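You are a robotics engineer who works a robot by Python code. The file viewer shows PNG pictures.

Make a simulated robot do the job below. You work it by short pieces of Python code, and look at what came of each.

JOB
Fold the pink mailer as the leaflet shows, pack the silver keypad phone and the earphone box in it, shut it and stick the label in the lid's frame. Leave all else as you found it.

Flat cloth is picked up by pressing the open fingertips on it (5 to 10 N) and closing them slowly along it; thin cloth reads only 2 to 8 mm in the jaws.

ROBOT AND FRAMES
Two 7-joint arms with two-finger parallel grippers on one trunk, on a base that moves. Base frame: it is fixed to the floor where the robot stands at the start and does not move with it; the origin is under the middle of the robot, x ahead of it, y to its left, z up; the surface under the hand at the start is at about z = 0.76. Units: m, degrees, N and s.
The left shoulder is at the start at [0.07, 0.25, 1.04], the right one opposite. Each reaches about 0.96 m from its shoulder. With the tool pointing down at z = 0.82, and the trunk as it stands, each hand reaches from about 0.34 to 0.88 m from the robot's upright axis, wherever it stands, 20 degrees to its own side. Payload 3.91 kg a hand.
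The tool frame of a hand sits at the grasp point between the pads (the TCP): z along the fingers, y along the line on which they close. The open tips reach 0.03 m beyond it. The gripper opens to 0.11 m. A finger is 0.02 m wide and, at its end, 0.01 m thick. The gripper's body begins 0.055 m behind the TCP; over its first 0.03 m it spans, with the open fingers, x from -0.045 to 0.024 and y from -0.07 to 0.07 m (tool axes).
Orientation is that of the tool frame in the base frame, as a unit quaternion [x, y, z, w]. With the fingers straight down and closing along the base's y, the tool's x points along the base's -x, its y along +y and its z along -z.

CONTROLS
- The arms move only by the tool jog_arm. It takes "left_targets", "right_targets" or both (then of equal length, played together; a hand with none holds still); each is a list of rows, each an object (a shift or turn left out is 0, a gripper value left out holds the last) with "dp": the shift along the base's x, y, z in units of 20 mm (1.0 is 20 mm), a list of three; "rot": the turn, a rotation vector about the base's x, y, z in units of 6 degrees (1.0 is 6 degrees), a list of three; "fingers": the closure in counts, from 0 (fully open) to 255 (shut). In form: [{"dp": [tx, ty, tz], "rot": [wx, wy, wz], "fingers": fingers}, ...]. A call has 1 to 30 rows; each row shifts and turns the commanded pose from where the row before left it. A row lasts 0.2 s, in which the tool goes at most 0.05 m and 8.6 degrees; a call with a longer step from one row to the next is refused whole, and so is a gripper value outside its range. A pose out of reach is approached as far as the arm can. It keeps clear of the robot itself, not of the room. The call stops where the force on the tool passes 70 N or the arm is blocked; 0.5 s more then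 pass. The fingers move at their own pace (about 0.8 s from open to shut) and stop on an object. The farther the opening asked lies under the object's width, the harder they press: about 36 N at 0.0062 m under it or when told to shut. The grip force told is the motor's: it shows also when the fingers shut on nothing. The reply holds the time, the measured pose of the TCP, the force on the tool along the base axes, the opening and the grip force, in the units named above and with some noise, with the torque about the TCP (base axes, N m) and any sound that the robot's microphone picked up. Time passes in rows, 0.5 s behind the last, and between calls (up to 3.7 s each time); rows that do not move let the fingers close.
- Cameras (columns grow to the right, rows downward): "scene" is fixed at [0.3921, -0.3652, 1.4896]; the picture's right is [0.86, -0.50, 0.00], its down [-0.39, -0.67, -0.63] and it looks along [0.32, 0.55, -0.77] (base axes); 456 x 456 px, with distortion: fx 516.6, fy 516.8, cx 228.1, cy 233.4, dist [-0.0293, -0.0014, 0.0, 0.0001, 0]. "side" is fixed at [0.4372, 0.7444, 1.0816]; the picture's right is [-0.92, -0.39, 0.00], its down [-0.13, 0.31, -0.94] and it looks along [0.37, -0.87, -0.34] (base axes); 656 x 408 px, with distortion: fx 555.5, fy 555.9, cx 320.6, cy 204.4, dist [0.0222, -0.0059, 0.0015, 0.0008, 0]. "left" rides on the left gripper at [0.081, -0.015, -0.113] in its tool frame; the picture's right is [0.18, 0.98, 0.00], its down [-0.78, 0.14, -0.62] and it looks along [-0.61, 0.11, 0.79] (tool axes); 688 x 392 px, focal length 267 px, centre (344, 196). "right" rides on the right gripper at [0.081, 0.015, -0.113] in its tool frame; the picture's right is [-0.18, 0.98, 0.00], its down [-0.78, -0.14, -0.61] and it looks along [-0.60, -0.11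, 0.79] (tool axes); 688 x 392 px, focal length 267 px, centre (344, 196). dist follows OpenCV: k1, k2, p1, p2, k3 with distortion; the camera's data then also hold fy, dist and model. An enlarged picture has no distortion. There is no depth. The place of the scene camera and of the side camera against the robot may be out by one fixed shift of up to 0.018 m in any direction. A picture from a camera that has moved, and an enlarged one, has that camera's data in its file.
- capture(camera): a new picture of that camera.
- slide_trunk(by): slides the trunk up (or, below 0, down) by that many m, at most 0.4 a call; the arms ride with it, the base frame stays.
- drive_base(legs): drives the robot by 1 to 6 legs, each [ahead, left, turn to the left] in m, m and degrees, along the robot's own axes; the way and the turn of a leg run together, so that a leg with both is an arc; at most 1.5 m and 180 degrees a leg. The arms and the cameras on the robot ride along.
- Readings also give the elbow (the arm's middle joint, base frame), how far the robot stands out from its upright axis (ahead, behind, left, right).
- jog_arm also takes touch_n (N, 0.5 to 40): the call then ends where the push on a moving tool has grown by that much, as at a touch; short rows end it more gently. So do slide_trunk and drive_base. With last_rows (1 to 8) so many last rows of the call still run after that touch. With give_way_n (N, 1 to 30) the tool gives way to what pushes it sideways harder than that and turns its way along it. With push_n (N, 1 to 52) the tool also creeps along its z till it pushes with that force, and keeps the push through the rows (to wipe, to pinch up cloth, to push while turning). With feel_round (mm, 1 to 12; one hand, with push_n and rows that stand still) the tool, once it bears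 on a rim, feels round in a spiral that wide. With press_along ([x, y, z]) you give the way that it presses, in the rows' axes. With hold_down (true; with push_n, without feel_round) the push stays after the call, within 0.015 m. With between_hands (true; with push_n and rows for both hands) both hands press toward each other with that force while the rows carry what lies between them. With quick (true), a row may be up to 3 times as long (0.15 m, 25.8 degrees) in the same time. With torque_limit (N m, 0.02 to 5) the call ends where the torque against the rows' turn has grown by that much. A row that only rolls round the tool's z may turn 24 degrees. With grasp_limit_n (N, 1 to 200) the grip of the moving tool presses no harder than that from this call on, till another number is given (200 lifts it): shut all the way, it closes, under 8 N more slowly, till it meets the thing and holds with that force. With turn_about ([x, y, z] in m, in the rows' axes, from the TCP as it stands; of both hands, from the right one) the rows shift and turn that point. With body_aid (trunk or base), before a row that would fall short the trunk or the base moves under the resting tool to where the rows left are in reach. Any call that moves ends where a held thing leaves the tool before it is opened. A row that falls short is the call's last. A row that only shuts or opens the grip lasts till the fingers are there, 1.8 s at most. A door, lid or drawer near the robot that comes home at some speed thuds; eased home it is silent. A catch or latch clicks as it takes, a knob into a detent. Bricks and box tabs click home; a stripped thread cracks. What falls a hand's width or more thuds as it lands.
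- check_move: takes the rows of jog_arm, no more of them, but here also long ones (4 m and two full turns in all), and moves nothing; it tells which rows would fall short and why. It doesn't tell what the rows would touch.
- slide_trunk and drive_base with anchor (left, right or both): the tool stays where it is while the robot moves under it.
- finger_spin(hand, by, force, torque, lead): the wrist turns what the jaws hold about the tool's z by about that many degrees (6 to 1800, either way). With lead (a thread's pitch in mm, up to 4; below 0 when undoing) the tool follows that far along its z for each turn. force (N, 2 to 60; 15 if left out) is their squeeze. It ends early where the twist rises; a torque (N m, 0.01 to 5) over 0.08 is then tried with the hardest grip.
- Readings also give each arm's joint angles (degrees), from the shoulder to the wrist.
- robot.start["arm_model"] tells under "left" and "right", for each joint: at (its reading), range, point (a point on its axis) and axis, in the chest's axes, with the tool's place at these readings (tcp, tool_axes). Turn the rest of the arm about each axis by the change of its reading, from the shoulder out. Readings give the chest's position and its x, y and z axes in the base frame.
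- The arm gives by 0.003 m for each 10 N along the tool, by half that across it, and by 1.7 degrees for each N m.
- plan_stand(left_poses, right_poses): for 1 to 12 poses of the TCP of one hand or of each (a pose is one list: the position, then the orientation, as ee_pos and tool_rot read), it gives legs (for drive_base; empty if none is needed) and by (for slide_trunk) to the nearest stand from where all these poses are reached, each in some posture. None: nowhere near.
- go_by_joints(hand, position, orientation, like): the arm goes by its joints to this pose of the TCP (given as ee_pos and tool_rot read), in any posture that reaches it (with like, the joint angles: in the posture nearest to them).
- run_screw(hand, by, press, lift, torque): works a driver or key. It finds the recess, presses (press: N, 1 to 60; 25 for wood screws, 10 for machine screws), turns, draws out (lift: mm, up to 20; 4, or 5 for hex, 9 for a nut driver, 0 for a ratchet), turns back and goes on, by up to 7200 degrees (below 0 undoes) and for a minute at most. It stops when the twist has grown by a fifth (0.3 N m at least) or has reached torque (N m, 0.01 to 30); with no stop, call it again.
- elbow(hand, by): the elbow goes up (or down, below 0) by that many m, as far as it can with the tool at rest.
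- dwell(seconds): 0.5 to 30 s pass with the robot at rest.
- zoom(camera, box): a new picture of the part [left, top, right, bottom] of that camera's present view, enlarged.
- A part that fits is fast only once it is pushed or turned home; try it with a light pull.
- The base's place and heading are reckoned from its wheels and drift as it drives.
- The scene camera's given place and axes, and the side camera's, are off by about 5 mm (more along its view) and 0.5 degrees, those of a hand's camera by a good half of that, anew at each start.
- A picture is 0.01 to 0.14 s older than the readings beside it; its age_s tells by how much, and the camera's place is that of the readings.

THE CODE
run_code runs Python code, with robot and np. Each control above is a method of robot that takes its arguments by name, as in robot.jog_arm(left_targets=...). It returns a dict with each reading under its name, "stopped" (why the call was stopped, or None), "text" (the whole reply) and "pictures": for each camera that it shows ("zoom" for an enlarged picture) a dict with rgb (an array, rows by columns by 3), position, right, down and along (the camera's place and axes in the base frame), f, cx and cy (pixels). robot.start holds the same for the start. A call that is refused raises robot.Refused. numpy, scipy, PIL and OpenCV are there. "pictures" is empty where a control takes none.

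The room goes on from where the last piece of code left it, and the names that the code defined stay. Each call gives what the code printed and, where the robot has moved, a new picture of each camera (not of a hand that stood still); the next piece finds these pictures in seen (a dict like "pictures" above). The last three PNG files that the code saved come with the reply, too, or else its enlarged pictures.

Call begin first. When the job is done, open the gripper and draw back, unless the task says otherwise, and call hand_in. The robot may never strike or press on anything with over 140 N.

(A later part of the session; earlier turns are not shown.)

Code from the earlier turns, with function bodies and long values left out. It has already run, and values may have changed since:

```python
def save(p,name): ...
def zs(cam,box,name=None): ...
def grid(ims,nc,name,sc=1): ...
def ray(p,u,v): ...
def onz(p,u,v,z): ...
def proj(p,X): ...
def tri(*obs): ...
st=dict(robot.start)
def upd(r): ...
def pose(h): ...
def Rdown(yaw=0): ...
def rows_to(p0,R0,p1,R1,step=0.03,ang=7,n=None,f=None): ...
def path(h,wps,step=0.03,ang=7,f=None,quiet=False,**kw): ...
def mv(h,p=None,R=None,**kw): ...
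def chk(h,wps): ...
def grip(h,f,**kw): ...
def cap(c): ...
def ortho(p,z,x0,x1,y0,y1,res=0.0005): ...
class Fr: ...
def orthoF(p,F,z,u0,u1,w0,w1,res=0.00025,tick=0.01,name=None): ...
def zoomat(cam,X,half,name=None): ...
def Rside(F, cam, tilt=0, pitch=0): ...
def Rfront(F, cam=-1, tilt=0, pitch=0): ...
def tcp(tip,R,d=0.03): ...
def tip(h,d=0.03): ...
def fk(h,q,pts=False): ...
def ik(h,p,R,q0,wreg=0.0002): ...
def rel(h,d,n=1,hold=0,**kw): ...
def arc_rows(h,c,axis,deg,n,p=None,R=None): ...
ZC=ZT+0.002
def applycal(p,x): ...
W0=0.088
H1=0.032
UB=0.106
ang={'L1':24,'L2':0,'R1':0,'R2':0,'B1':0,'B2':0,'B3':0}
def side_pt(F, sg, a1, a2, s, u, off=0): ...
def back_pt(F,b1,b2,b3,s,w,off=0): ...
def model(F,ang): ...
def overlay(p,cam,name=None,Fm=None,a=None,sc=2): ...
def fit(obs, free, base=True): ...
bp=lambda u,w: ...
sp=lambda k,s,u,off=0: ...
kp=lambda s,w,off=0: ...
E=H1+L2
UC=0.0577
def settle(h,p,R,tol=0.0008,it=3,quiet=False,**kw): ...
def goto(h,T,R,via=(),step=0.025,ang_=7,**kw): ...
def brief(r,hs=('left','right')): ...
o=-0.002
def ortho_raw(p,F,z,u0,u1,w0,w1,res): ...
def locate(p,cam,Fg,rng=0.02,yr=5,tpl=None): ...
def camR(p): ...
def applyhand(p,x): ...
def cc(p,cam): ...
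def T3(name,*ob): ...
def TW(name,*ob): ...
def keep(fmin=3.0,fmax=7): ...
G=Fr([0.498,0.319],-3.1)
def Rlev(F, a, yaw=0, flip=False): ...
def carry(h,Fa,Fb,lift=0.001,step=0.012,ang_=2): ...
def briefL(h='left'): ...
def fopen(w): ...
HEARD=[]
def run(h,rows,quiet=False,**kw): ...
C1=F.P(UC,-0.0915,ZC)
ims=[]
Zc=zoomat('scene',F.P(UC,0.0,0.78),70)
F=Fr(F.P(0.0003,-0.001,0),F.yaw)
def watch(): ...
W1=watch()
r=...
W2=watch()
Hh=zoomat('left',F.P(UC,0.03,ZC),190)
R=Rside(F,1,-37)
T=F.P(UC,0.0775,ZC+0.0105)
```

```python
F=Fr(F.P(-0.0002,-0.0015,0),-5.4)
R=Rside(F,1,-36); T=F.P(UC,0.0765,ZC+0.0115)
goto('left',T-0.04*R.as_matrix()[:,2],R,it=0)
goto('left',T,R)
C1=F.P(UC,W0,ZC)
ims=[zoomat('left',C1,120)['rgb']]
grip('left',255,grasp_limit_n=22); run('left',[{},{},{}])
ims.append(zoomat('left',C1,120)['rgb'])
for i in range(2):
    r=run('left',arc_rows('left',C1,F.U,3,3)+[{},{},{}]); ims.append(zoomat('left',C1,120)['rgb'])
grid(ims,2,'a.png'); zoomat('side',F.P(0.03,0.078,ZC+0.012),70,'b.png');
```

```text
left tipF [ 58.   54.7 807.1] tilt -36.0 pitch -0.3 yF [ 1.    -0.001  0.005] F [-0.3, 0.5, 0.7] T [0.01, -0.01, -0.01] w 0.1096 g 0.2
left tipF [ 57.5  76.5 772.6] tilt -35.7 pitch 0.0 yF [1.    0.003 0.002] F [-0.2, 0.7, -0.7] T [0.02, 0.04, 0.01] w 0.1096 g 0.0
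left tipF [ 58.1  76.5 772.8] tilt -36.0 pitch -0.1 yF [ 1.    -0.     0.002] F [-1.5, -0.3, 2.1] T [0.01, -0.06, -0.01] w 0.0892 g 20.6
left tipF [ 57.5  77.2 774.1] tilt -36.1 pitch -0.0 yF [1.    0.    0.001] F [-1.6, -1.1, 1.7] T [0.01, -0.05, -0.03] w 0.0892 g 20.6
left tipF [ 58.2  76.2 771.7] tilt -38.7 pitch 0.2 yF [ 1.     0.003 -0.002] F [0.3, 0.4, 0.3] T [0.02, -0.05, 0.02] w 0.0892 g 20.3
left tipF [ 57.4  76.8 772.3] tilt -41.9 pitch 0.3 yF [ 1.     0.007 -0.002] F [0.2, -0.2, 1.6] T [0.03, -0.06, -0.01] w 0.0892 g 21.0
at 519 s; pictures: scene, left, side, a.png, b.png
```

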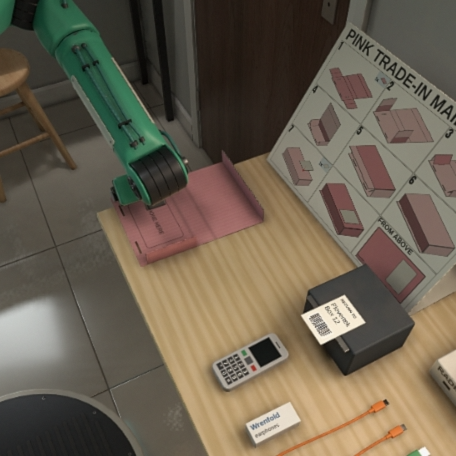

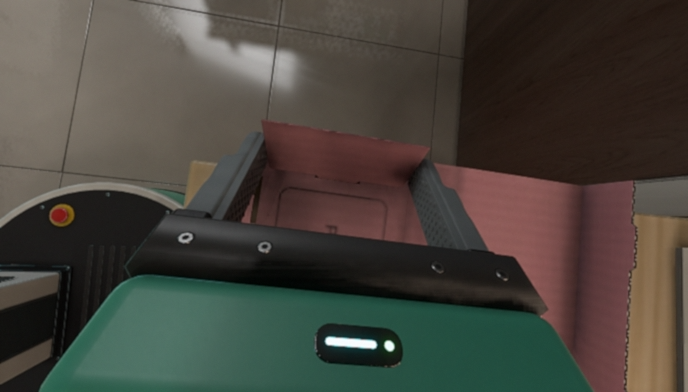

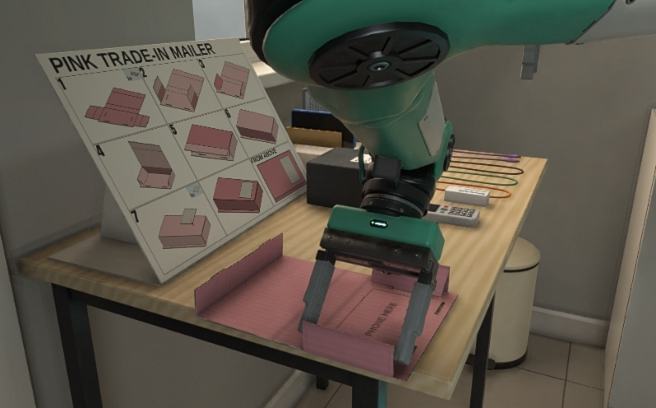

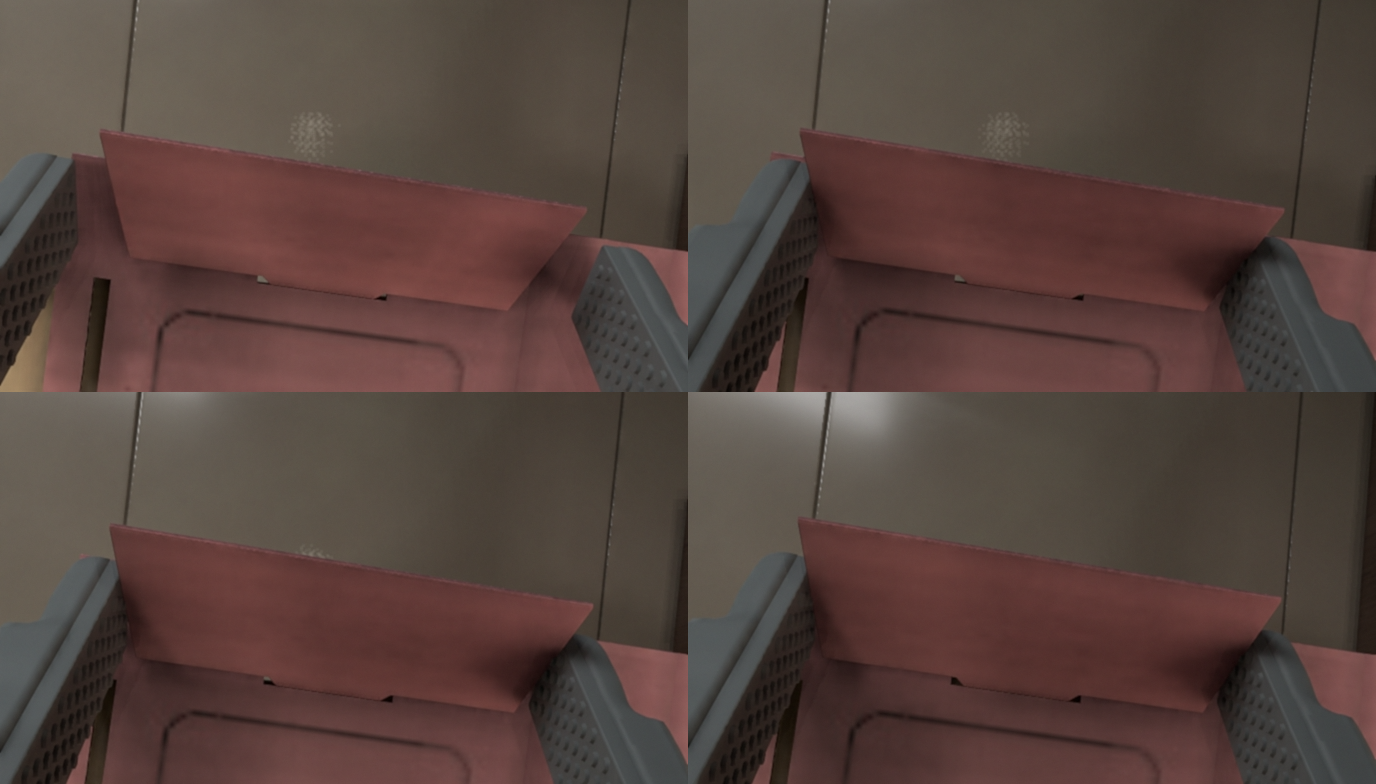

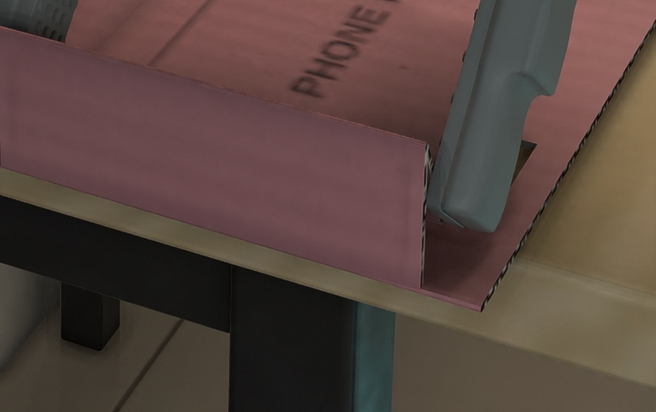

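```python
r=run('left',arc_rows('left',C1,F.U,3,3)+[{},{},{}])
r=upd(robot.dwell(seconds=6)); brief(r,('left',)); ims=[zoomat('left',C1,120)['rgb']]
r=run('left',arc_rows('left',C1,F.U,-3,3)+[{}])
grip('left',0); ims.append(zoomat('left',C1,120)['rgb']); grid(ims,2,'a.png')
goto('left',F.P(UC,0.04,0.86),Rside(F,1,-25),it=0)
goto('left',F.P(0.12,0.2,0.90),Rside(F,1,0),it=0)
Zc=zoomat('scene',F.P(UC,0.0,0.78),70,'b.png'); F=locate(Zc,'scene',F); F=Fr(F.P(0.0003,-0.002,0),F.yaw-0.3)
for u in (0,0.123,0.2): print(u,G.inv(F.P(u,W0,0))*1000)
```

```text
left tipF [ 58.   75.4 769.7] tilt -44.9 pitch 0.2 yF [1.    0.01  0.005] F [0.1, 0.6, 3.5] T [0.08, -0.15, 0.09] w 0.0892 g 20.5
left tipF [ 58.2  75.  769.6] tilt -44.9 pitch 0.1 yF [1.    0.006 0.005] F [0.3, 1.3, 2.4] T [0.11, -0.13, 0.05] w 0.0892 g 21.0
left tipF [ 58.4  75.9 772.6] tilt -41.9 pitch 0.5 yF [ 1.     0.008 -0.004] F [0.7, 0.6, 0.0] T [0.0, 0.02, -0.02] w 0.0892 g 20.7
left tipF [ 57.9  74.7 772.2] tilt -41.6 pitch 0.3 yF [1.    0.009 0.001] F [0.1, 0.1, -0.4] T [-0.02, 0.01, 0.02] w 0.11 g 0.0
left tipF [ 59.2  41.4 859.5] tilt -25.1 pitch -0.2 yF [ 1.    -0.003  0.003] F [-0.4, -0.3, 0.5] T [0.0, 0.04, -0.02] w 0.11 g 0.1
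left tipF [118.9 200.2 900.3] tilt 0.3 pitch 0.2 yF [ 1.    -0.005 -0.004] F [-0.6, -0.3, 0.3] T [0.01, 0.01, -0.03] w 0.11 g 0.0
locate scene score 0.92 d [ 2.4 -1.6] yaw -5.2
0 [37.0074 18.4323  0.    ]
0.123 [159.8995  13.2816   0.    ]
0.2 [236.832   10.0572   0.    ]
at 531 s; pictures: scene, left, side, a.png, b.png
```

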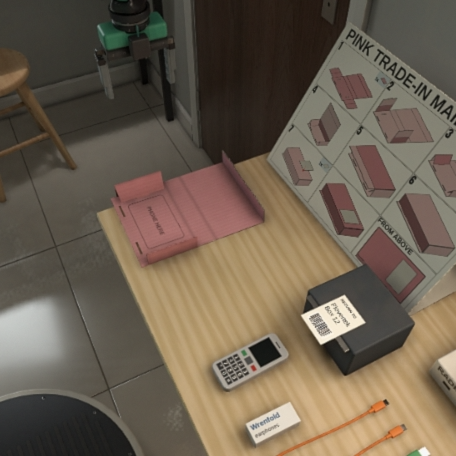

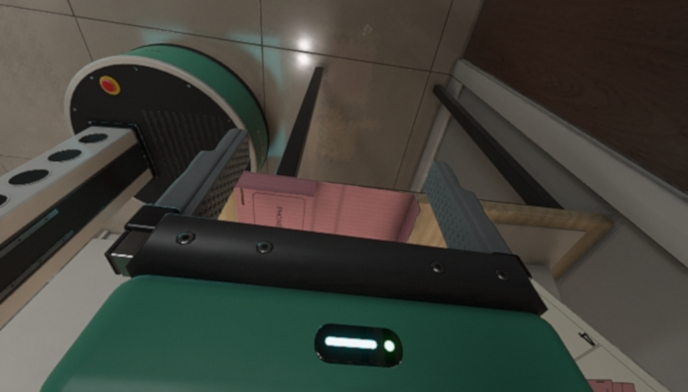

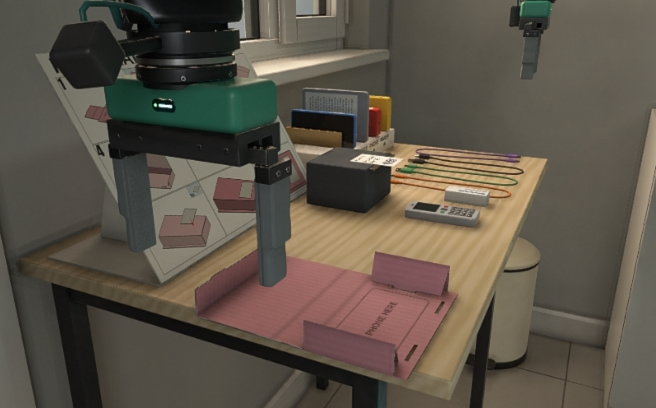

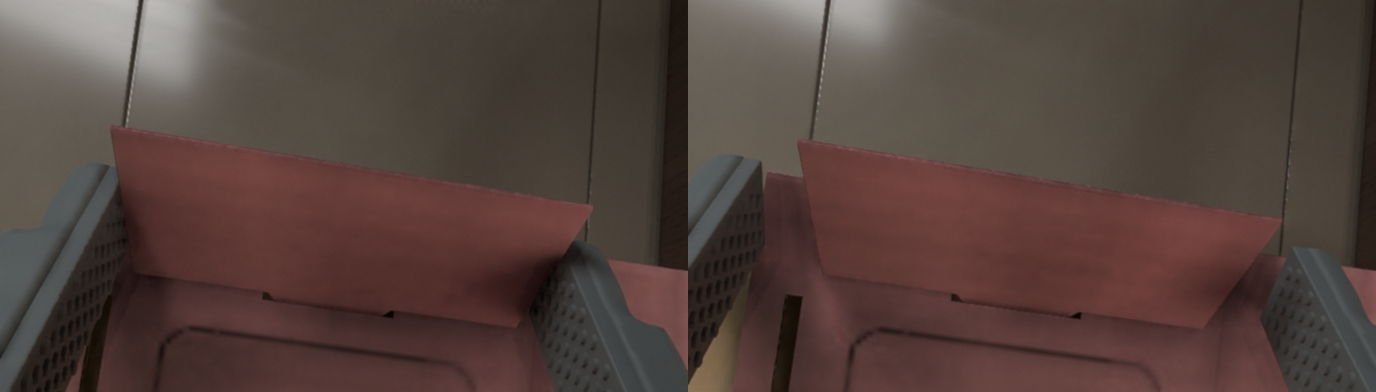

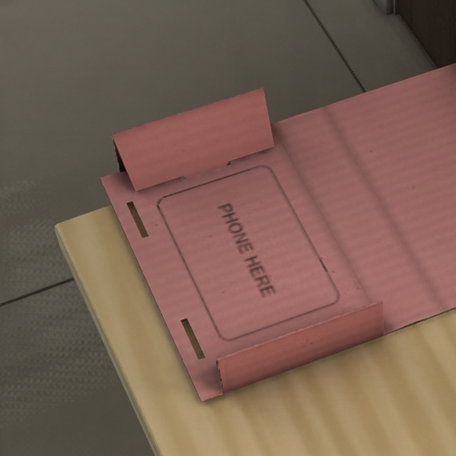

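```python
R=Rside(F,1,0)
goto('left',F.P(UC,0.089,0.83),R,it=0)
goto('left',F.P(UC,0.089,ZC+0.010),R)
grip('left',255,grasp_limit_n=18); run('left',[{},{}],quiet=True)
assert 0.085<st['left_width']<0.1
FT=Fr(G.P(0.035,0.026-0.088,0),-3.3)
carry('left',F,FT,lift=0.0005)
grip('left',0); F=FT
goto('left',F.P(UC,0.089,0.85),Rside(F,1,0),it=0)
goto('left',F.P(0.12,0.2,0.90),Rside(F,1,0),it=0)
Zc=zoomat('scene',F.P(UC,0.0,0.78),70); F=locate(Zc,'scene',F); F=Fr(F.P(0.0003,-0.002,0),F.yaw-0.3)
for u in (0,0.123,0.2): print(u,G.inv(F.P(u,W0,0))*1000)
R=Rlev(F,0,flip=True)
grip('left',fopen(0.026),quiet=True)
goto('left',F.P(UB+0.031,0.17,0.84),R,it=0,quiet=True); briefL()
goto('left',F.P(UB+0.031,0.108,ZC-0.0005),R,quiet=True); briefL()
zoomat('left',F.P(UB+0.03,0.088,ZC),200,'a.png'); zoomat('scene',F.P(UB,0.05,ZC),60,'b.png');
```

```text
left tipF [ 57.1  89.7 828.8] tilt -0.2 pitch 0.2 yF [ 1.     0.004 -0.003] F [1.0, 0.1, -1.1] T [-0.02, 0.02, 0.01] w 0.11 g 0.0
left tipF [ 56.9  89.4 771.5] tilt -0.2 pitch 0.0 yF [ 1.    -0.006 -0.   ] F [-0.7, -0.7, -0.3] T [-0.02, -0.04, 0.02] w 0.11 g 0.1
left tipF [ 58.4  89.  770.3] tilt -0.1 pitch 0.1 yF [ 1.    -0.007 -0.001] F [0.0, 0.8, 2.0] T [-0.05, -0.06, -0.03] w 0.0923 g 17.2
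left tipF [ 55.3  98.5 771.3] tilt -0.2 pitch -0.3 yF [1.    0.029 0.006] F [-1.8, 0.9, 3.6] T [-0.1, 0.01, -0.01] w 0.0922 g 16.8
left tipF [ 55.4  98.8 769.6] tilt -0.4 pitch -0.2 yF [1.    0.029 0.004] F [-0.6, 0.3, -0.1] T [0.02, -0.03, -0.03] w 0.1095 g 0.1
left tipF [ 59.   89.6 849.4] tilt 0.2 pitch -0.0 yF [ 1. -0.  0.] F [-0.5, 0.6, -1.2] T [-0.01, -0.03, 0.01] w 0.1095 g 0.1
left tipF [120.8 199.6 898.1] tilt 0.2 pitch -0.0 yF [ 1. -0.  0.] F [0.1, -0.1, -0.5] T [0.01, -0.03, -0.02] w 0.1095 g 0.1
locate scene score 0.85 d [0.8 3.2] yaw -3.9
0 [37.806  27.1683  0.    ]
0.123 [160.7834  24.807    0.    ]
0.2 [237.7692  23.3288   0.    ]
left tipF [136.  172.9  79.2] z [-0.007 -1.     0.004] a -0.2 F [0.1, -0.4, 0.9] T [-0.02, -0.01, -0.03] w 0.0258 g 0.0 [46.2, 58.4, -63.4, 63.3, 165.1, -92.2, -20.3] [0.3464, 0.6309, 0.9767]
left tipF [135.5 108.3   0.5] z [-0.005 -1.    -0.001] a 0.1 F [-0.1, 0.7, -0.1] T [0.0, 0.0, 0.0] w 0.0258 g 0.0 [30.3, 45.5, -40.1, 61.4, 146.3, -91.0, -17.7] [0.3395, 0.5748, 0.8836]
at 555 s; pictures: scene, left, side, a.png, b.png
```

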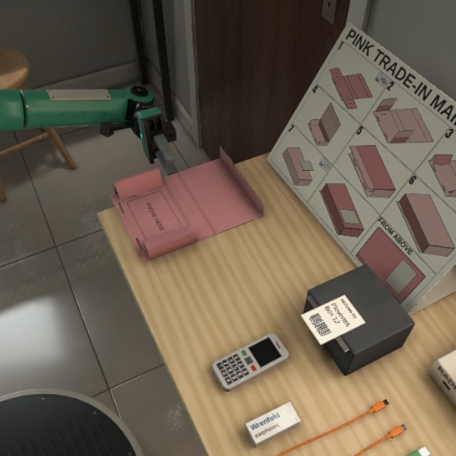

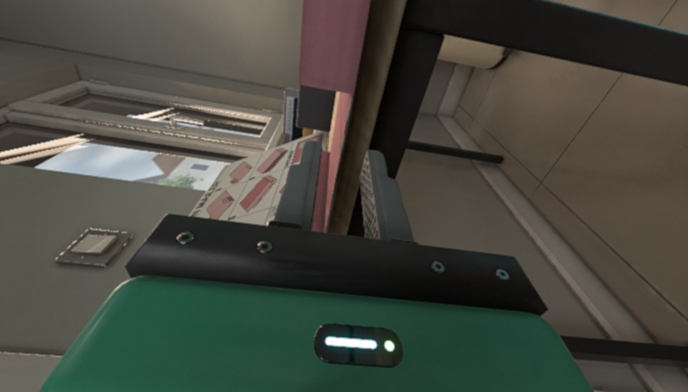

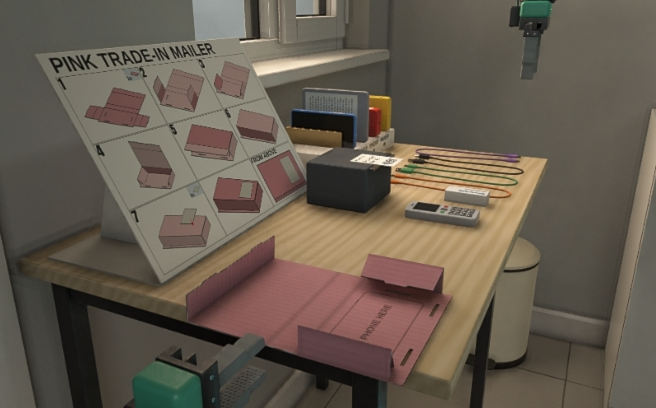

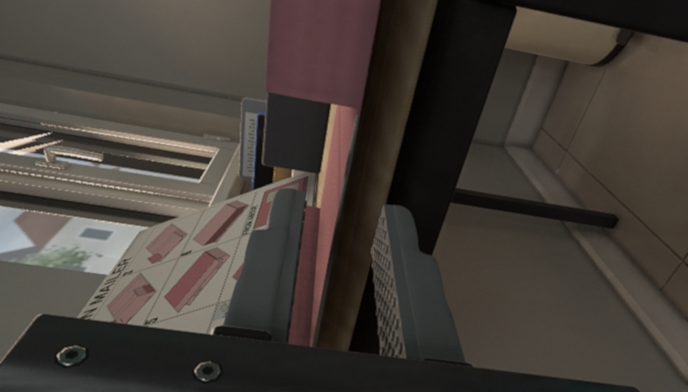

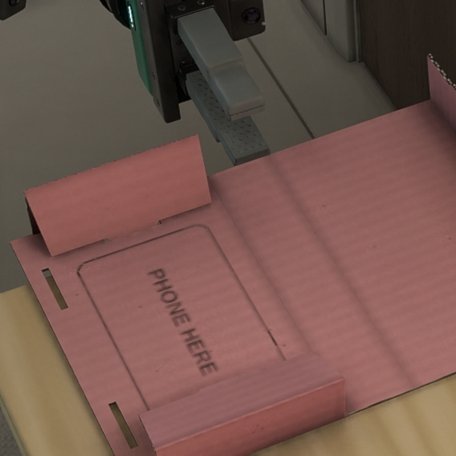

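```python
goto('left',F.P(0.14,0.2,0.87),Rlev(F,0,flip=True),it=0,quiet=True)
goto('left',F.P(0.10,0.16,0.92),Rside(F,1,0),it=0,quiet=True); grip('left',0,quiet=True)
goto('left',F.P(UC,0.10,0.93),Rfront(F),it=0,quiet=True)
goto('left',F.P(UC-0.02,0.10,0.95),Rside(F,-1,25),it=0)
Zc=zoomat('scene',F.P(UC,0.0,0.78),70,'b.png'); F=locate(Zc,'scene',F); F=Fr(F.P(0.0003,-0.001,0),F.yaw)
Zs=zoomat('side',F.P(0.057,-0.07,ZC+0.015),70,'a.png')
print(HEARD)
```

```text
left tipF [ 36.2 102.6 949.1] tilt 25.1 pitch -0.5 yF [-1.    -0.005 -0.006] F [0.0, -0.5, 0.3] T [-0.01, 0.01, 0.01] w 0.1101 g 0.1
locate scene score 0.86 d [-0.4  2. ] yaw -4.0
[(359.3, ['heard: click'])]
at 568 s; pictures: scene, left, side, b.png, a.png
```

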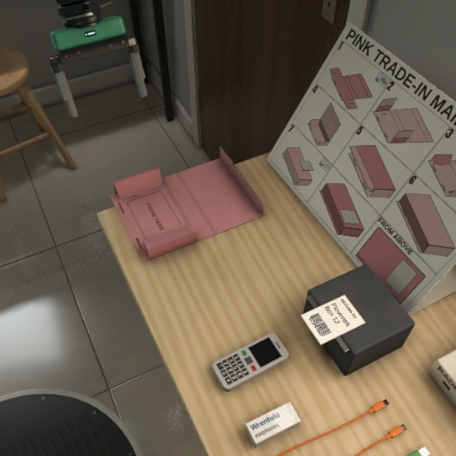

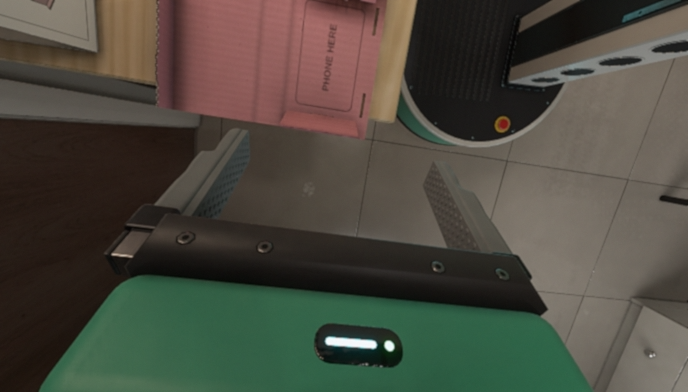

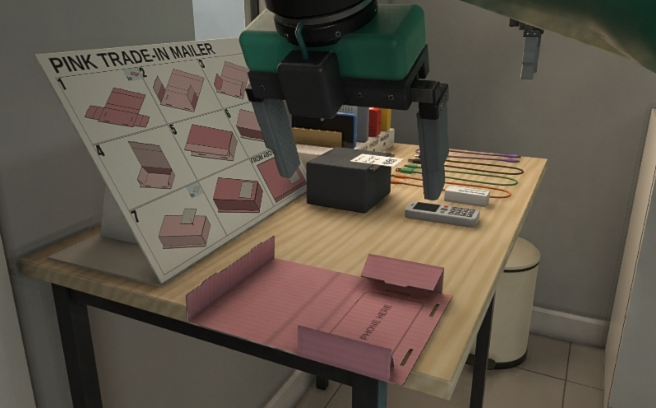

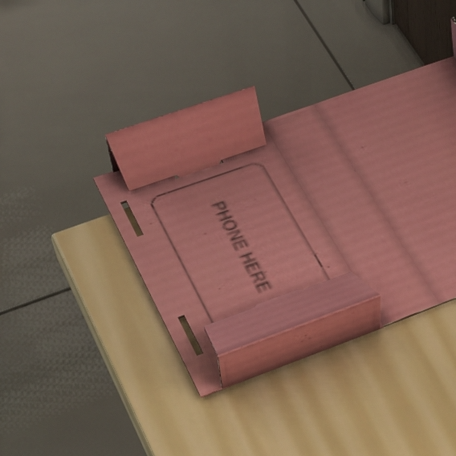

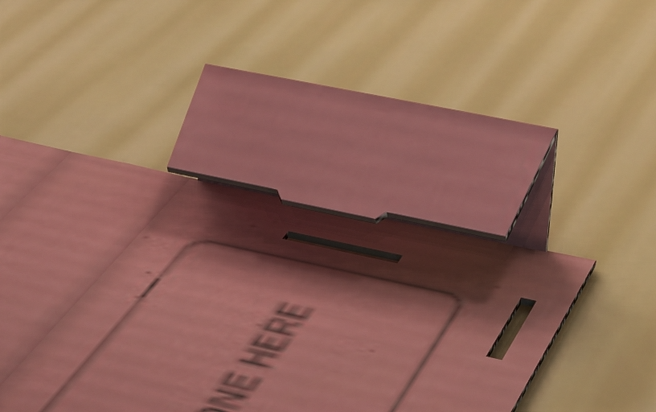

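```python
Fm,a_=fit([(Zs,'side',sp('R',E,.1008,o),168,167),(Zs,'side',sp('R',H1,.1035,o),206,64),(Zs,'side',sp('R',H1,.012,o),556,129),(Zs,'side',sp('R',E,.0148,o),507,236),(Zc,'scene',sp('R',E,.0148,o),205,325),(Zc,'scene',sp('R',H1,.012,o),219,354),(Zc,'scene',sp('R',H1,.1035,o),379,294),(Zs,'side',bp(0,-W0),595,260),(Zc,'scene',bp(0,-W0),202,395),(Zc,'scene',bp(0,W0),94,178)],['R1','R2'])
ang.update(a_)
zoomat('side',F.P(0.012,0.078,ZC+0.012),55,'a.png'); zoomat('scene',F.P(UC,0.068,ZC+0.005),38,'b.png');
```

```text
fit du,dw,dyaw [-0.7356 -0.8466  0.8999] {'R1': np.float64(87.6), 'R2': np.float64(118.6)} res 3.0
at 568 s; pictures: a.png, b.png
```

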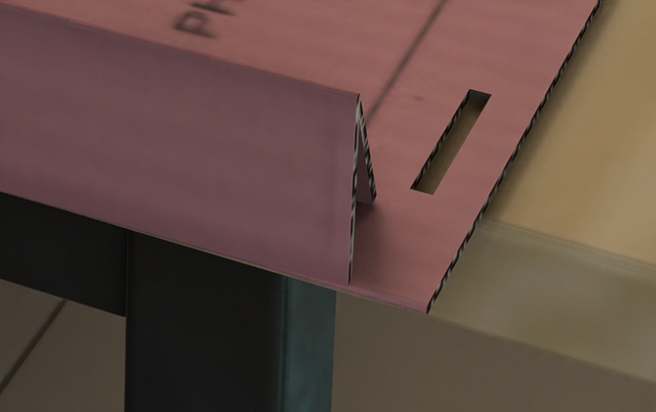

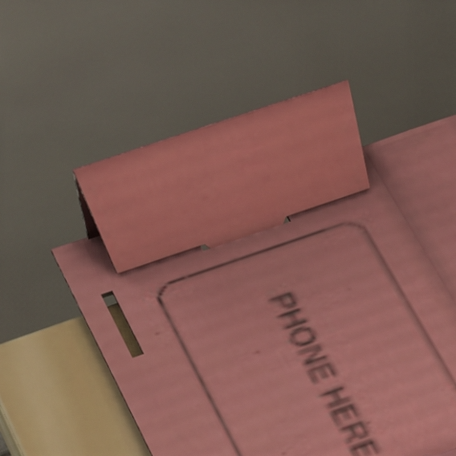

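```python
R=Rside(F,-1,-12)
P=side_pt(F,-1,ang['R1'],0,0.020,UC,-0.001); T=P+0.006*R.as_matrix()[:,2]
goto('left',F.P(UC,-0.09,0.87),Rside(F,-1,-5),it=0)
goto('left',T-0.04*R.as_matrix()[:,2],R,it=0)
goto('left',T,R); print(st['left_joint angles'],st['left_elbow'])
grip('left',255,grasp_limit_n=20); run('left',[{},{}],quiet=True)
assert 0.085<st['left_width']<0.1
C1=F.P(UC,-W0,ZC)
run('left',arc_rows('left',C1,-F.U,25,9)+[{},{},{}])
a=zoomat('left',C1,160)
run('left',arc_rows('left',C1,-F.U,20,8)+[{},{},{}])
al=zoomat('left',C1,160); cs=zoomat('scene',C1,50); c=zoomat('side',C1,70)
grid([a['rgb'],al['rgb'],cs['rgb'],c['rgb']],2,'c.png')
```

```text
left tipF [ 56.9 -92.4 870.2] tilt -5.3 pitch 0.4 yF [-1.    -0.002  0.007] F [-0.1, 0.1, 0.6] T [-0.03, 0.01, -0.01] w 0.1101 g 0.1
left tipF [ 57.1 -96.  813.9] tilt -11.9 pitch -0.3 yF [-1.     0.006 -0.004] F [0.2, -0.4, -0.2] T [0.0, 0.0, 0.01] w 0.1101 g 0.1
left tipF [ 58.3 -88.5 775. ] tilt -12.1 pitch 0.2 yF [-1.    -0.002  0.003] F [0.5, -0.6, 0.1] T [-0.02, -0.01, -0.02] w 0.1101 g 0.0
[68.0, 30.4, -86.0, 113.5, 67.2, -102.5, 168.2] [0.5081, 0.4839, 0.9931]
left tipF [ 58.6 -88.9 775.3] tilt -12.2 pitch 0.1 yF [-1.    -0.002  0.002] F [-0.4, -1.1, -0.4] T [-0.01, 0.01, 0.04] w 0.0919 g 17.6
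left tipF [ 59.  -82.3 774.7] tilt 13.0 pitch -0.1 yF [-1.    -0.    -0.002] F [-0.7, -0.5, -0.2] T [0.02, -0.02, -0.02] w 0.0919 g 17.7
left tipF [ 58.6 -78.6 771.1] tilt 32.5 pitch -0.4 yF [-1.    -0.005 -0.004] F [0.3, 0.0, 0.7] T [0.13, -0.05, -0.01] w 0.0919 g 17.4
at 580 s; pictures: scene, left, side, c.png
```

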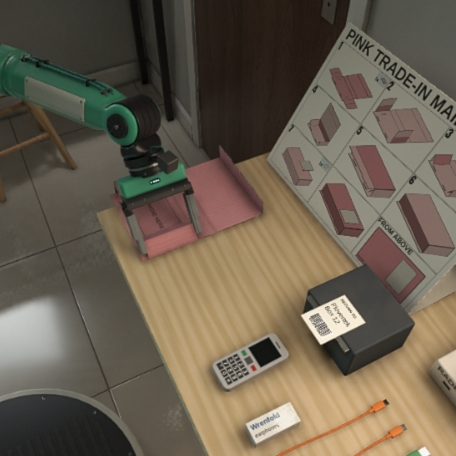

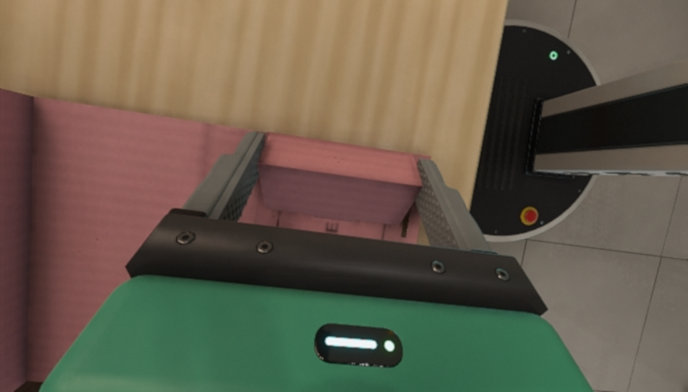

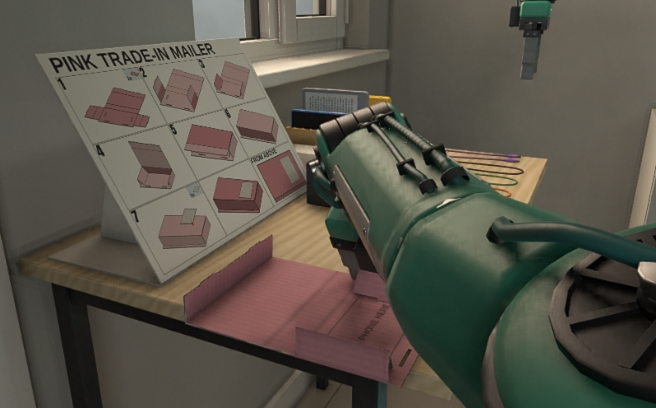

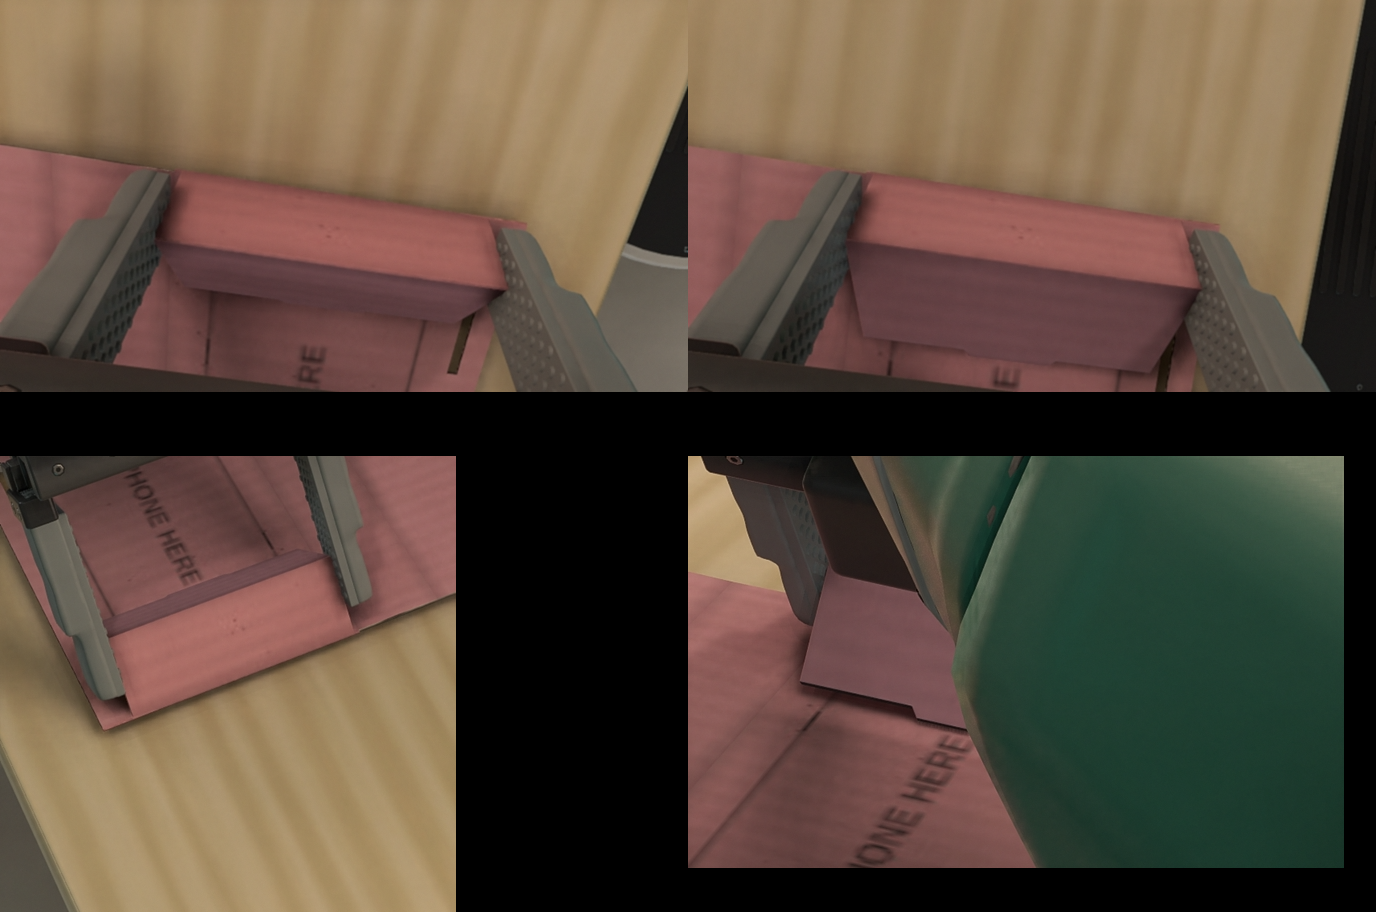

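```python
run('left',arc_rows('left',C1,-F.U,-28,9)+[{}])
grip('left',0)
goto('left',F.P(UC,-0.07,0.86),Rside(F,-1,10),it=0,quiet=True)
goto('left',F.P(UC-0.02,0.10,0.95),Rside(F,-1,25),it=0)
Zc=zoomat('scene',F.P(UC,0.0,0.78),70,'b.png'); F=locate(Zc,'scene',F); F=Fr(F.P(0.0003,-0.001,0),F.yaw)
Zs=zoomat('side',F.P(0.057,-0.07,ZC+0.015),70,'a.png')
```

```text
left tipF [ 59.2 -83.3 775.1] tilt 5.0 pitch -0.2 yF [-1.     0.001 -0.003] F [-0.7, 0.3, -0.4] T [0.01, 0.01, -0.02] w 0.0919 g 17.5
left tipF [ 59.2 -82.7 774.7] tilt 4.9 pitch -0.1 yF [-1.     0.001 -0.002] F [0.3, 0.4, -0.7] T [0.01, 0.01, -0.01] w 0.1096 g 0.0
left tipF [ 35.8 101.2 951.6] tilt 25.1 pitch -0.1 yF [-1.    -0.001 -0.002] F [0.2, -0.1, 0.3] T [0.0, 0.03, 0.0] w 0.1096 g 0.1
locate scene score 0.80 d [0.8 2. ] yaw -3.6
at 587 s; pictures: scene, left, side, b.png, a.png
```

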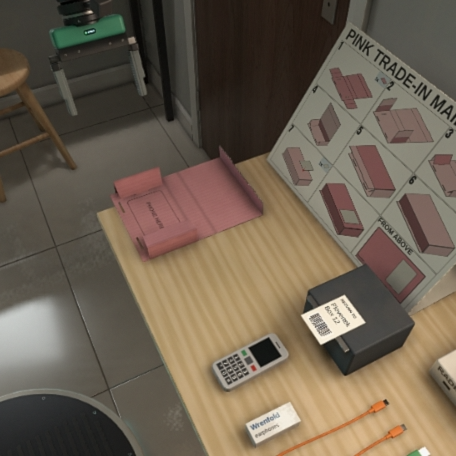

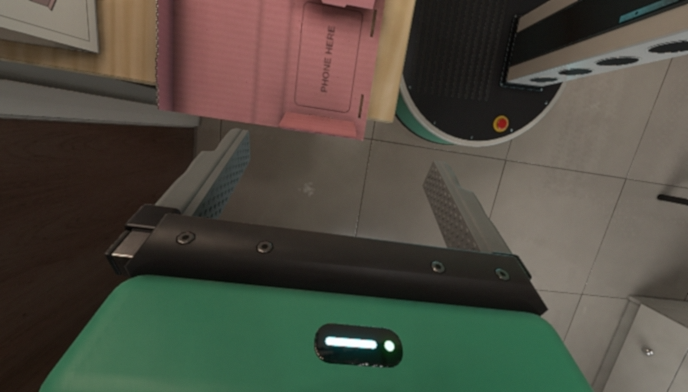

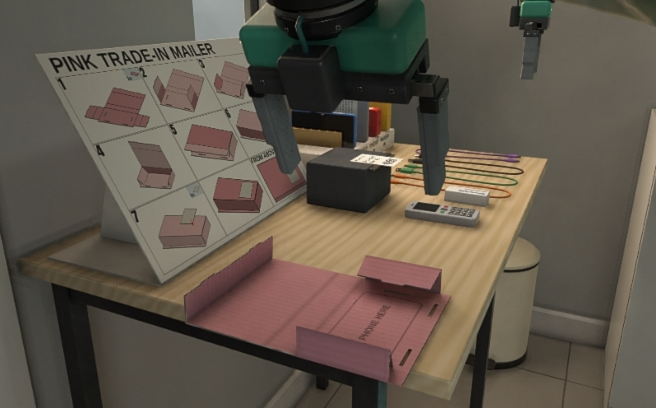

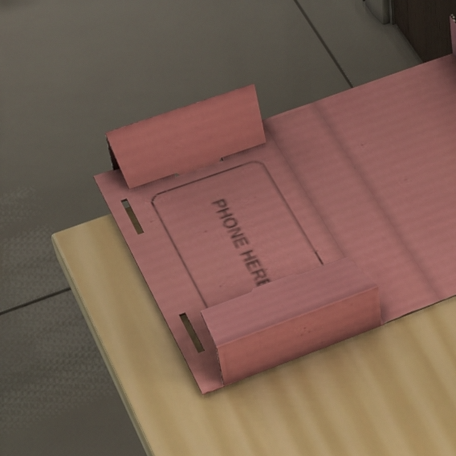

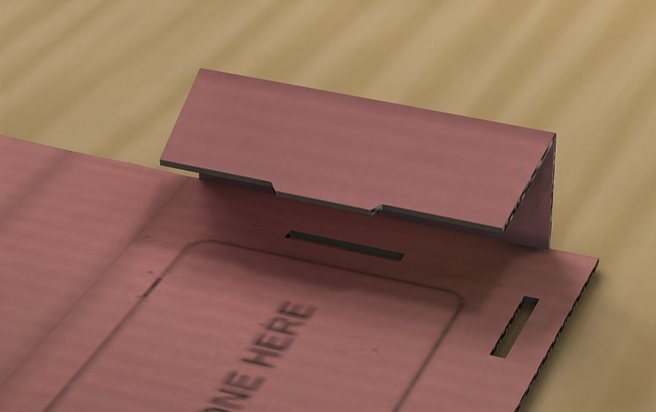

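```python
ang.update(R1=96,R2=102)
Fm,a_=fit([(Zs,'side',sp('R',E,.1008,o),160,160),(Zs,'side',sp('R',H1,.1035,o),199,68),(Zs,'side',sp('R',H1,.012,o),555,133),(Zs,'side',sp('R',E,.0148,o),503,230),(Zc,'scene',sp('R',E,.0148,o),202,310),(Zc,'scene',sp('R',H1,.012,o),217,346),(Zc,'scene',sp('R',H1,.1035,o),378,285),(Zs,'side',bp(0,-W0),598,258),(Zc,'scene',bp(0,-W0),203,393),(Zc,'scene',bp(0,W0),95,176)],['R1','R2'])
ang.update(a_); F=Fr(F.P(0,-0.002,0),F.yaw)
R=Rside(F,-1,-4); P=side_pt(F,-1,ang['R1'],ang['R2'],H1+0.0195,UC,-0.001); T=P+0.0035*R.as_matrix()[:,2]
goto('left',T-0.05*R.as_matrix()[:,2],R,it=0,quiet=True)
goto('left',T,R)
grip('left',255,grasp_limit_n=26); run('left',[{},{},{}])
assert 0.08<st['left_width']<0.1
def keep(fmin=3.0,fmax=7):
    for i in range(6):
        f=st['left_contact_force'][2]
        if f<fmin: rel('left',[0,0,-0.0008],hold=3,quiet=True)
        elif f>fmax: rel('left',[0,0,0.0008],hold=3,quiet=True)
        else: break
    brief({'text':''},('left',))
C2=side_pt(F,-1,ang['R1'],0,0.0315,UC); C1=F.P(UC,-W0,ZC)
keep(4,8)
# lean the wall out to ~82 deg while folding the flap
sh=-(0.0315*(np.cos(np.radians(82))-np.cos(np.radians(ang['R1']))))*F.W
tot=228-(ang['R1']+ang['R2']); print(tot,sh)
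for i in range(4):
    rows=arc_rows('left',C2,-F.U,tot/4,4)
    for q in rows: q['dp']=(np.array(q['dp'])+sh/16/0.02).tolist()
    C2=C2+sh/4
    run('left',rows+[{},{},{}],quiet=True); keep(4,8)
cl=zoomat('left',C1,120,'b.png'); cs=zoomat('scene',C1,45,'c.png')
```

```text
fit du,dw,dyaw [-0.562  -0.7536  0.7191] {'R1': np.float64(95.4), 'R2': np.float64(103.3)} res 3.2
left tipF [ 58.1 -65.8 784.3] tilt -4.1 pitch 0.2 yF [-1.    -0.002  0.004] F [-1.1, -0.3, -0.4] T [0.0, -0.01, 0.0] w 0.1096 g 0.0
left tipF [ 58.9 -64.7 785.2] tilt -4.2 pitch -0.2 yF [-1.    -0.    -0.003] F [-0.2, -0.2, 0.3] T [0.0, -0.01, 0.0] w 0.0894 g 21.5
left tipF [ 58.9 -64.7 785.2] tilt -4.2 pitch -0.2 yF [-1.    -0.    -0.003] F [0.2, -0.2, 0.4] T [0.01, 0.02, 0.0] w 0.0894 g 21.4
left tipF [ 57.4 -65.5 783.7] tilt -3.9 pitch -0.4 yF [-1.    -0.    -0.006] F [-1.1, 0.2, 4.8] T [-0.09, -0.13, 0.01] w 0.0894 g 22.5
29.291057626971593 [-0.0005 -0.0073 -0.    ]
left tipF [ 57.3 -68.5 779.9] tilt 3.5 pitch -0.4 yF [-1.    -0.002 -0.006] F [0.8, 0.3, 5.3] T [-0.12, -0.25, 0.01] w 0.0894 g 21.4
left tipF [ 58.7 -71.9 776.4] tilt 10.8 pitch -0.1 yF [-1.    -0.003 -0.001] F [-0.5, -0.2, 4.7] T [-0.07, -0.22, 0.01] w 0.0894 g 21.4
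left tipF [ 57.8 -75.5 773.9] tilt 18.1 pitch -0.2 yF [-1.    -0.003 -0.002] F [-0.6, 0.1, 4.0] T [-0.08, -0.13, -0.02] w 0.0894 g 21.3
  SOUND at 605.3 ['heard: click']
left tipF [ 59.  -80.5 771.8] tilt 25.3 pitch -0.5 yF [-1.    -0.005 -0.007] F [1.4, 1.6, 5.5] T [-0.08, -0.31, 0.1] w 0.0894 g 21.2
at 606 s; pictures: scene, left, side, b.png, c.png
```

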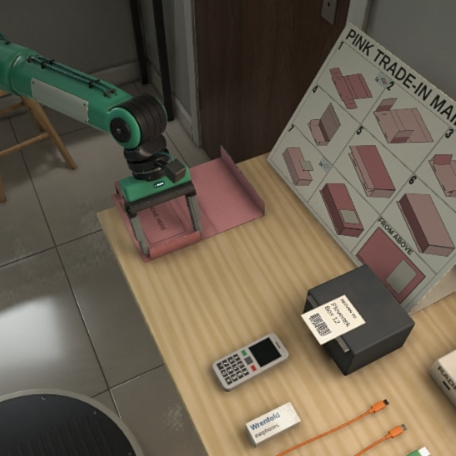

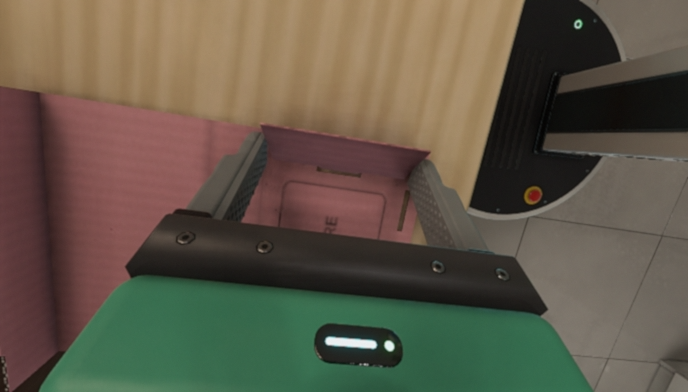

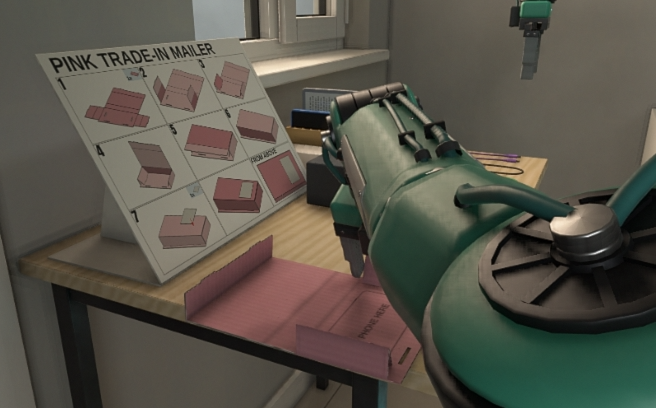

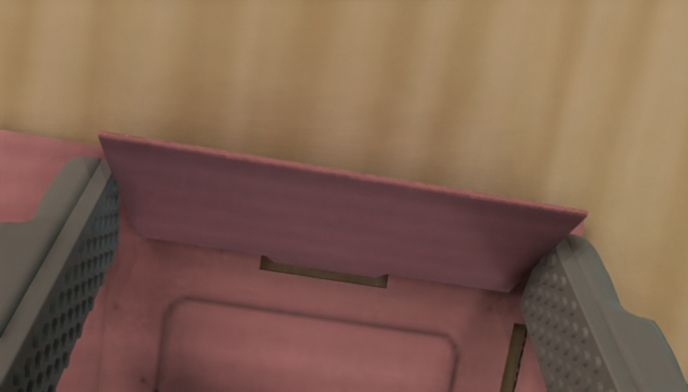

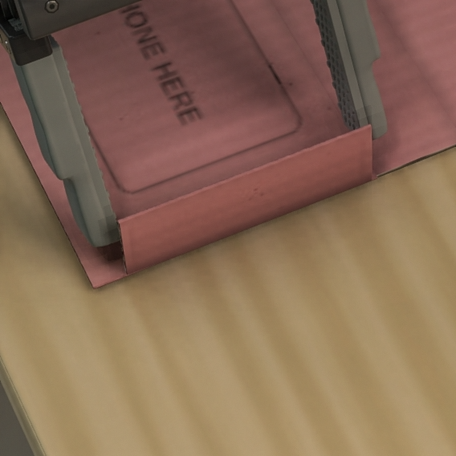

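```python
ims=[]
C1=F.P(UC,-0.0895,ZC)
for i in range(4):
    rows=arc_rows('left',C1,-F.U,1.5,3)
    for q in rows: q['dp']=(np.array(q['dp'])+0.0004*F.W/0.02).tolist()
    r=run('left',rows+[{},{},{}])
    ims.append(zoomat('left',C1,110)['rgb'])
    if abs(st['left_contact_force'][1])>6: break
grid(ims,2,'a.png')
```

```text
left tipF [ 57.6 -79.2 772.7] tilt 27.1 pitch -0.7 yF [-1.     0.001 -0.014] F [1.4, -0.6, 5.1] T [-0.15, -0.3, -0.02] w 0.0894 g 22.0
left tipF [ 57.3 -79.2 773.5] tilt 28.4 pitch -0.3 yF [-1.     0.001 -0.006] F [0.3, -1.4, 5.7] T [-0.16, -0.23, -0.07] w 0.0894 g 21.5
left tipF [ 57.9 -76.8 773. ] tilt 29.8 pitch -0.4 yF [-1.    -0.001 -0.008] F [-0.4, -2.6, 5.6] T [-0.17, -0.24, -0.1] w 0.0894 g 20.9
left tipF [ 57.5 -77.  772.4] tilt 31.7 pitch -0.4 yF [-1.     0.005 -0.01 ] F [0.1, -1.4, 6.2] T [-0.19, -0.33, -0.1] w 0.0893 g 21.4
at 611 s; pictures: scene, left, side, a.png
```

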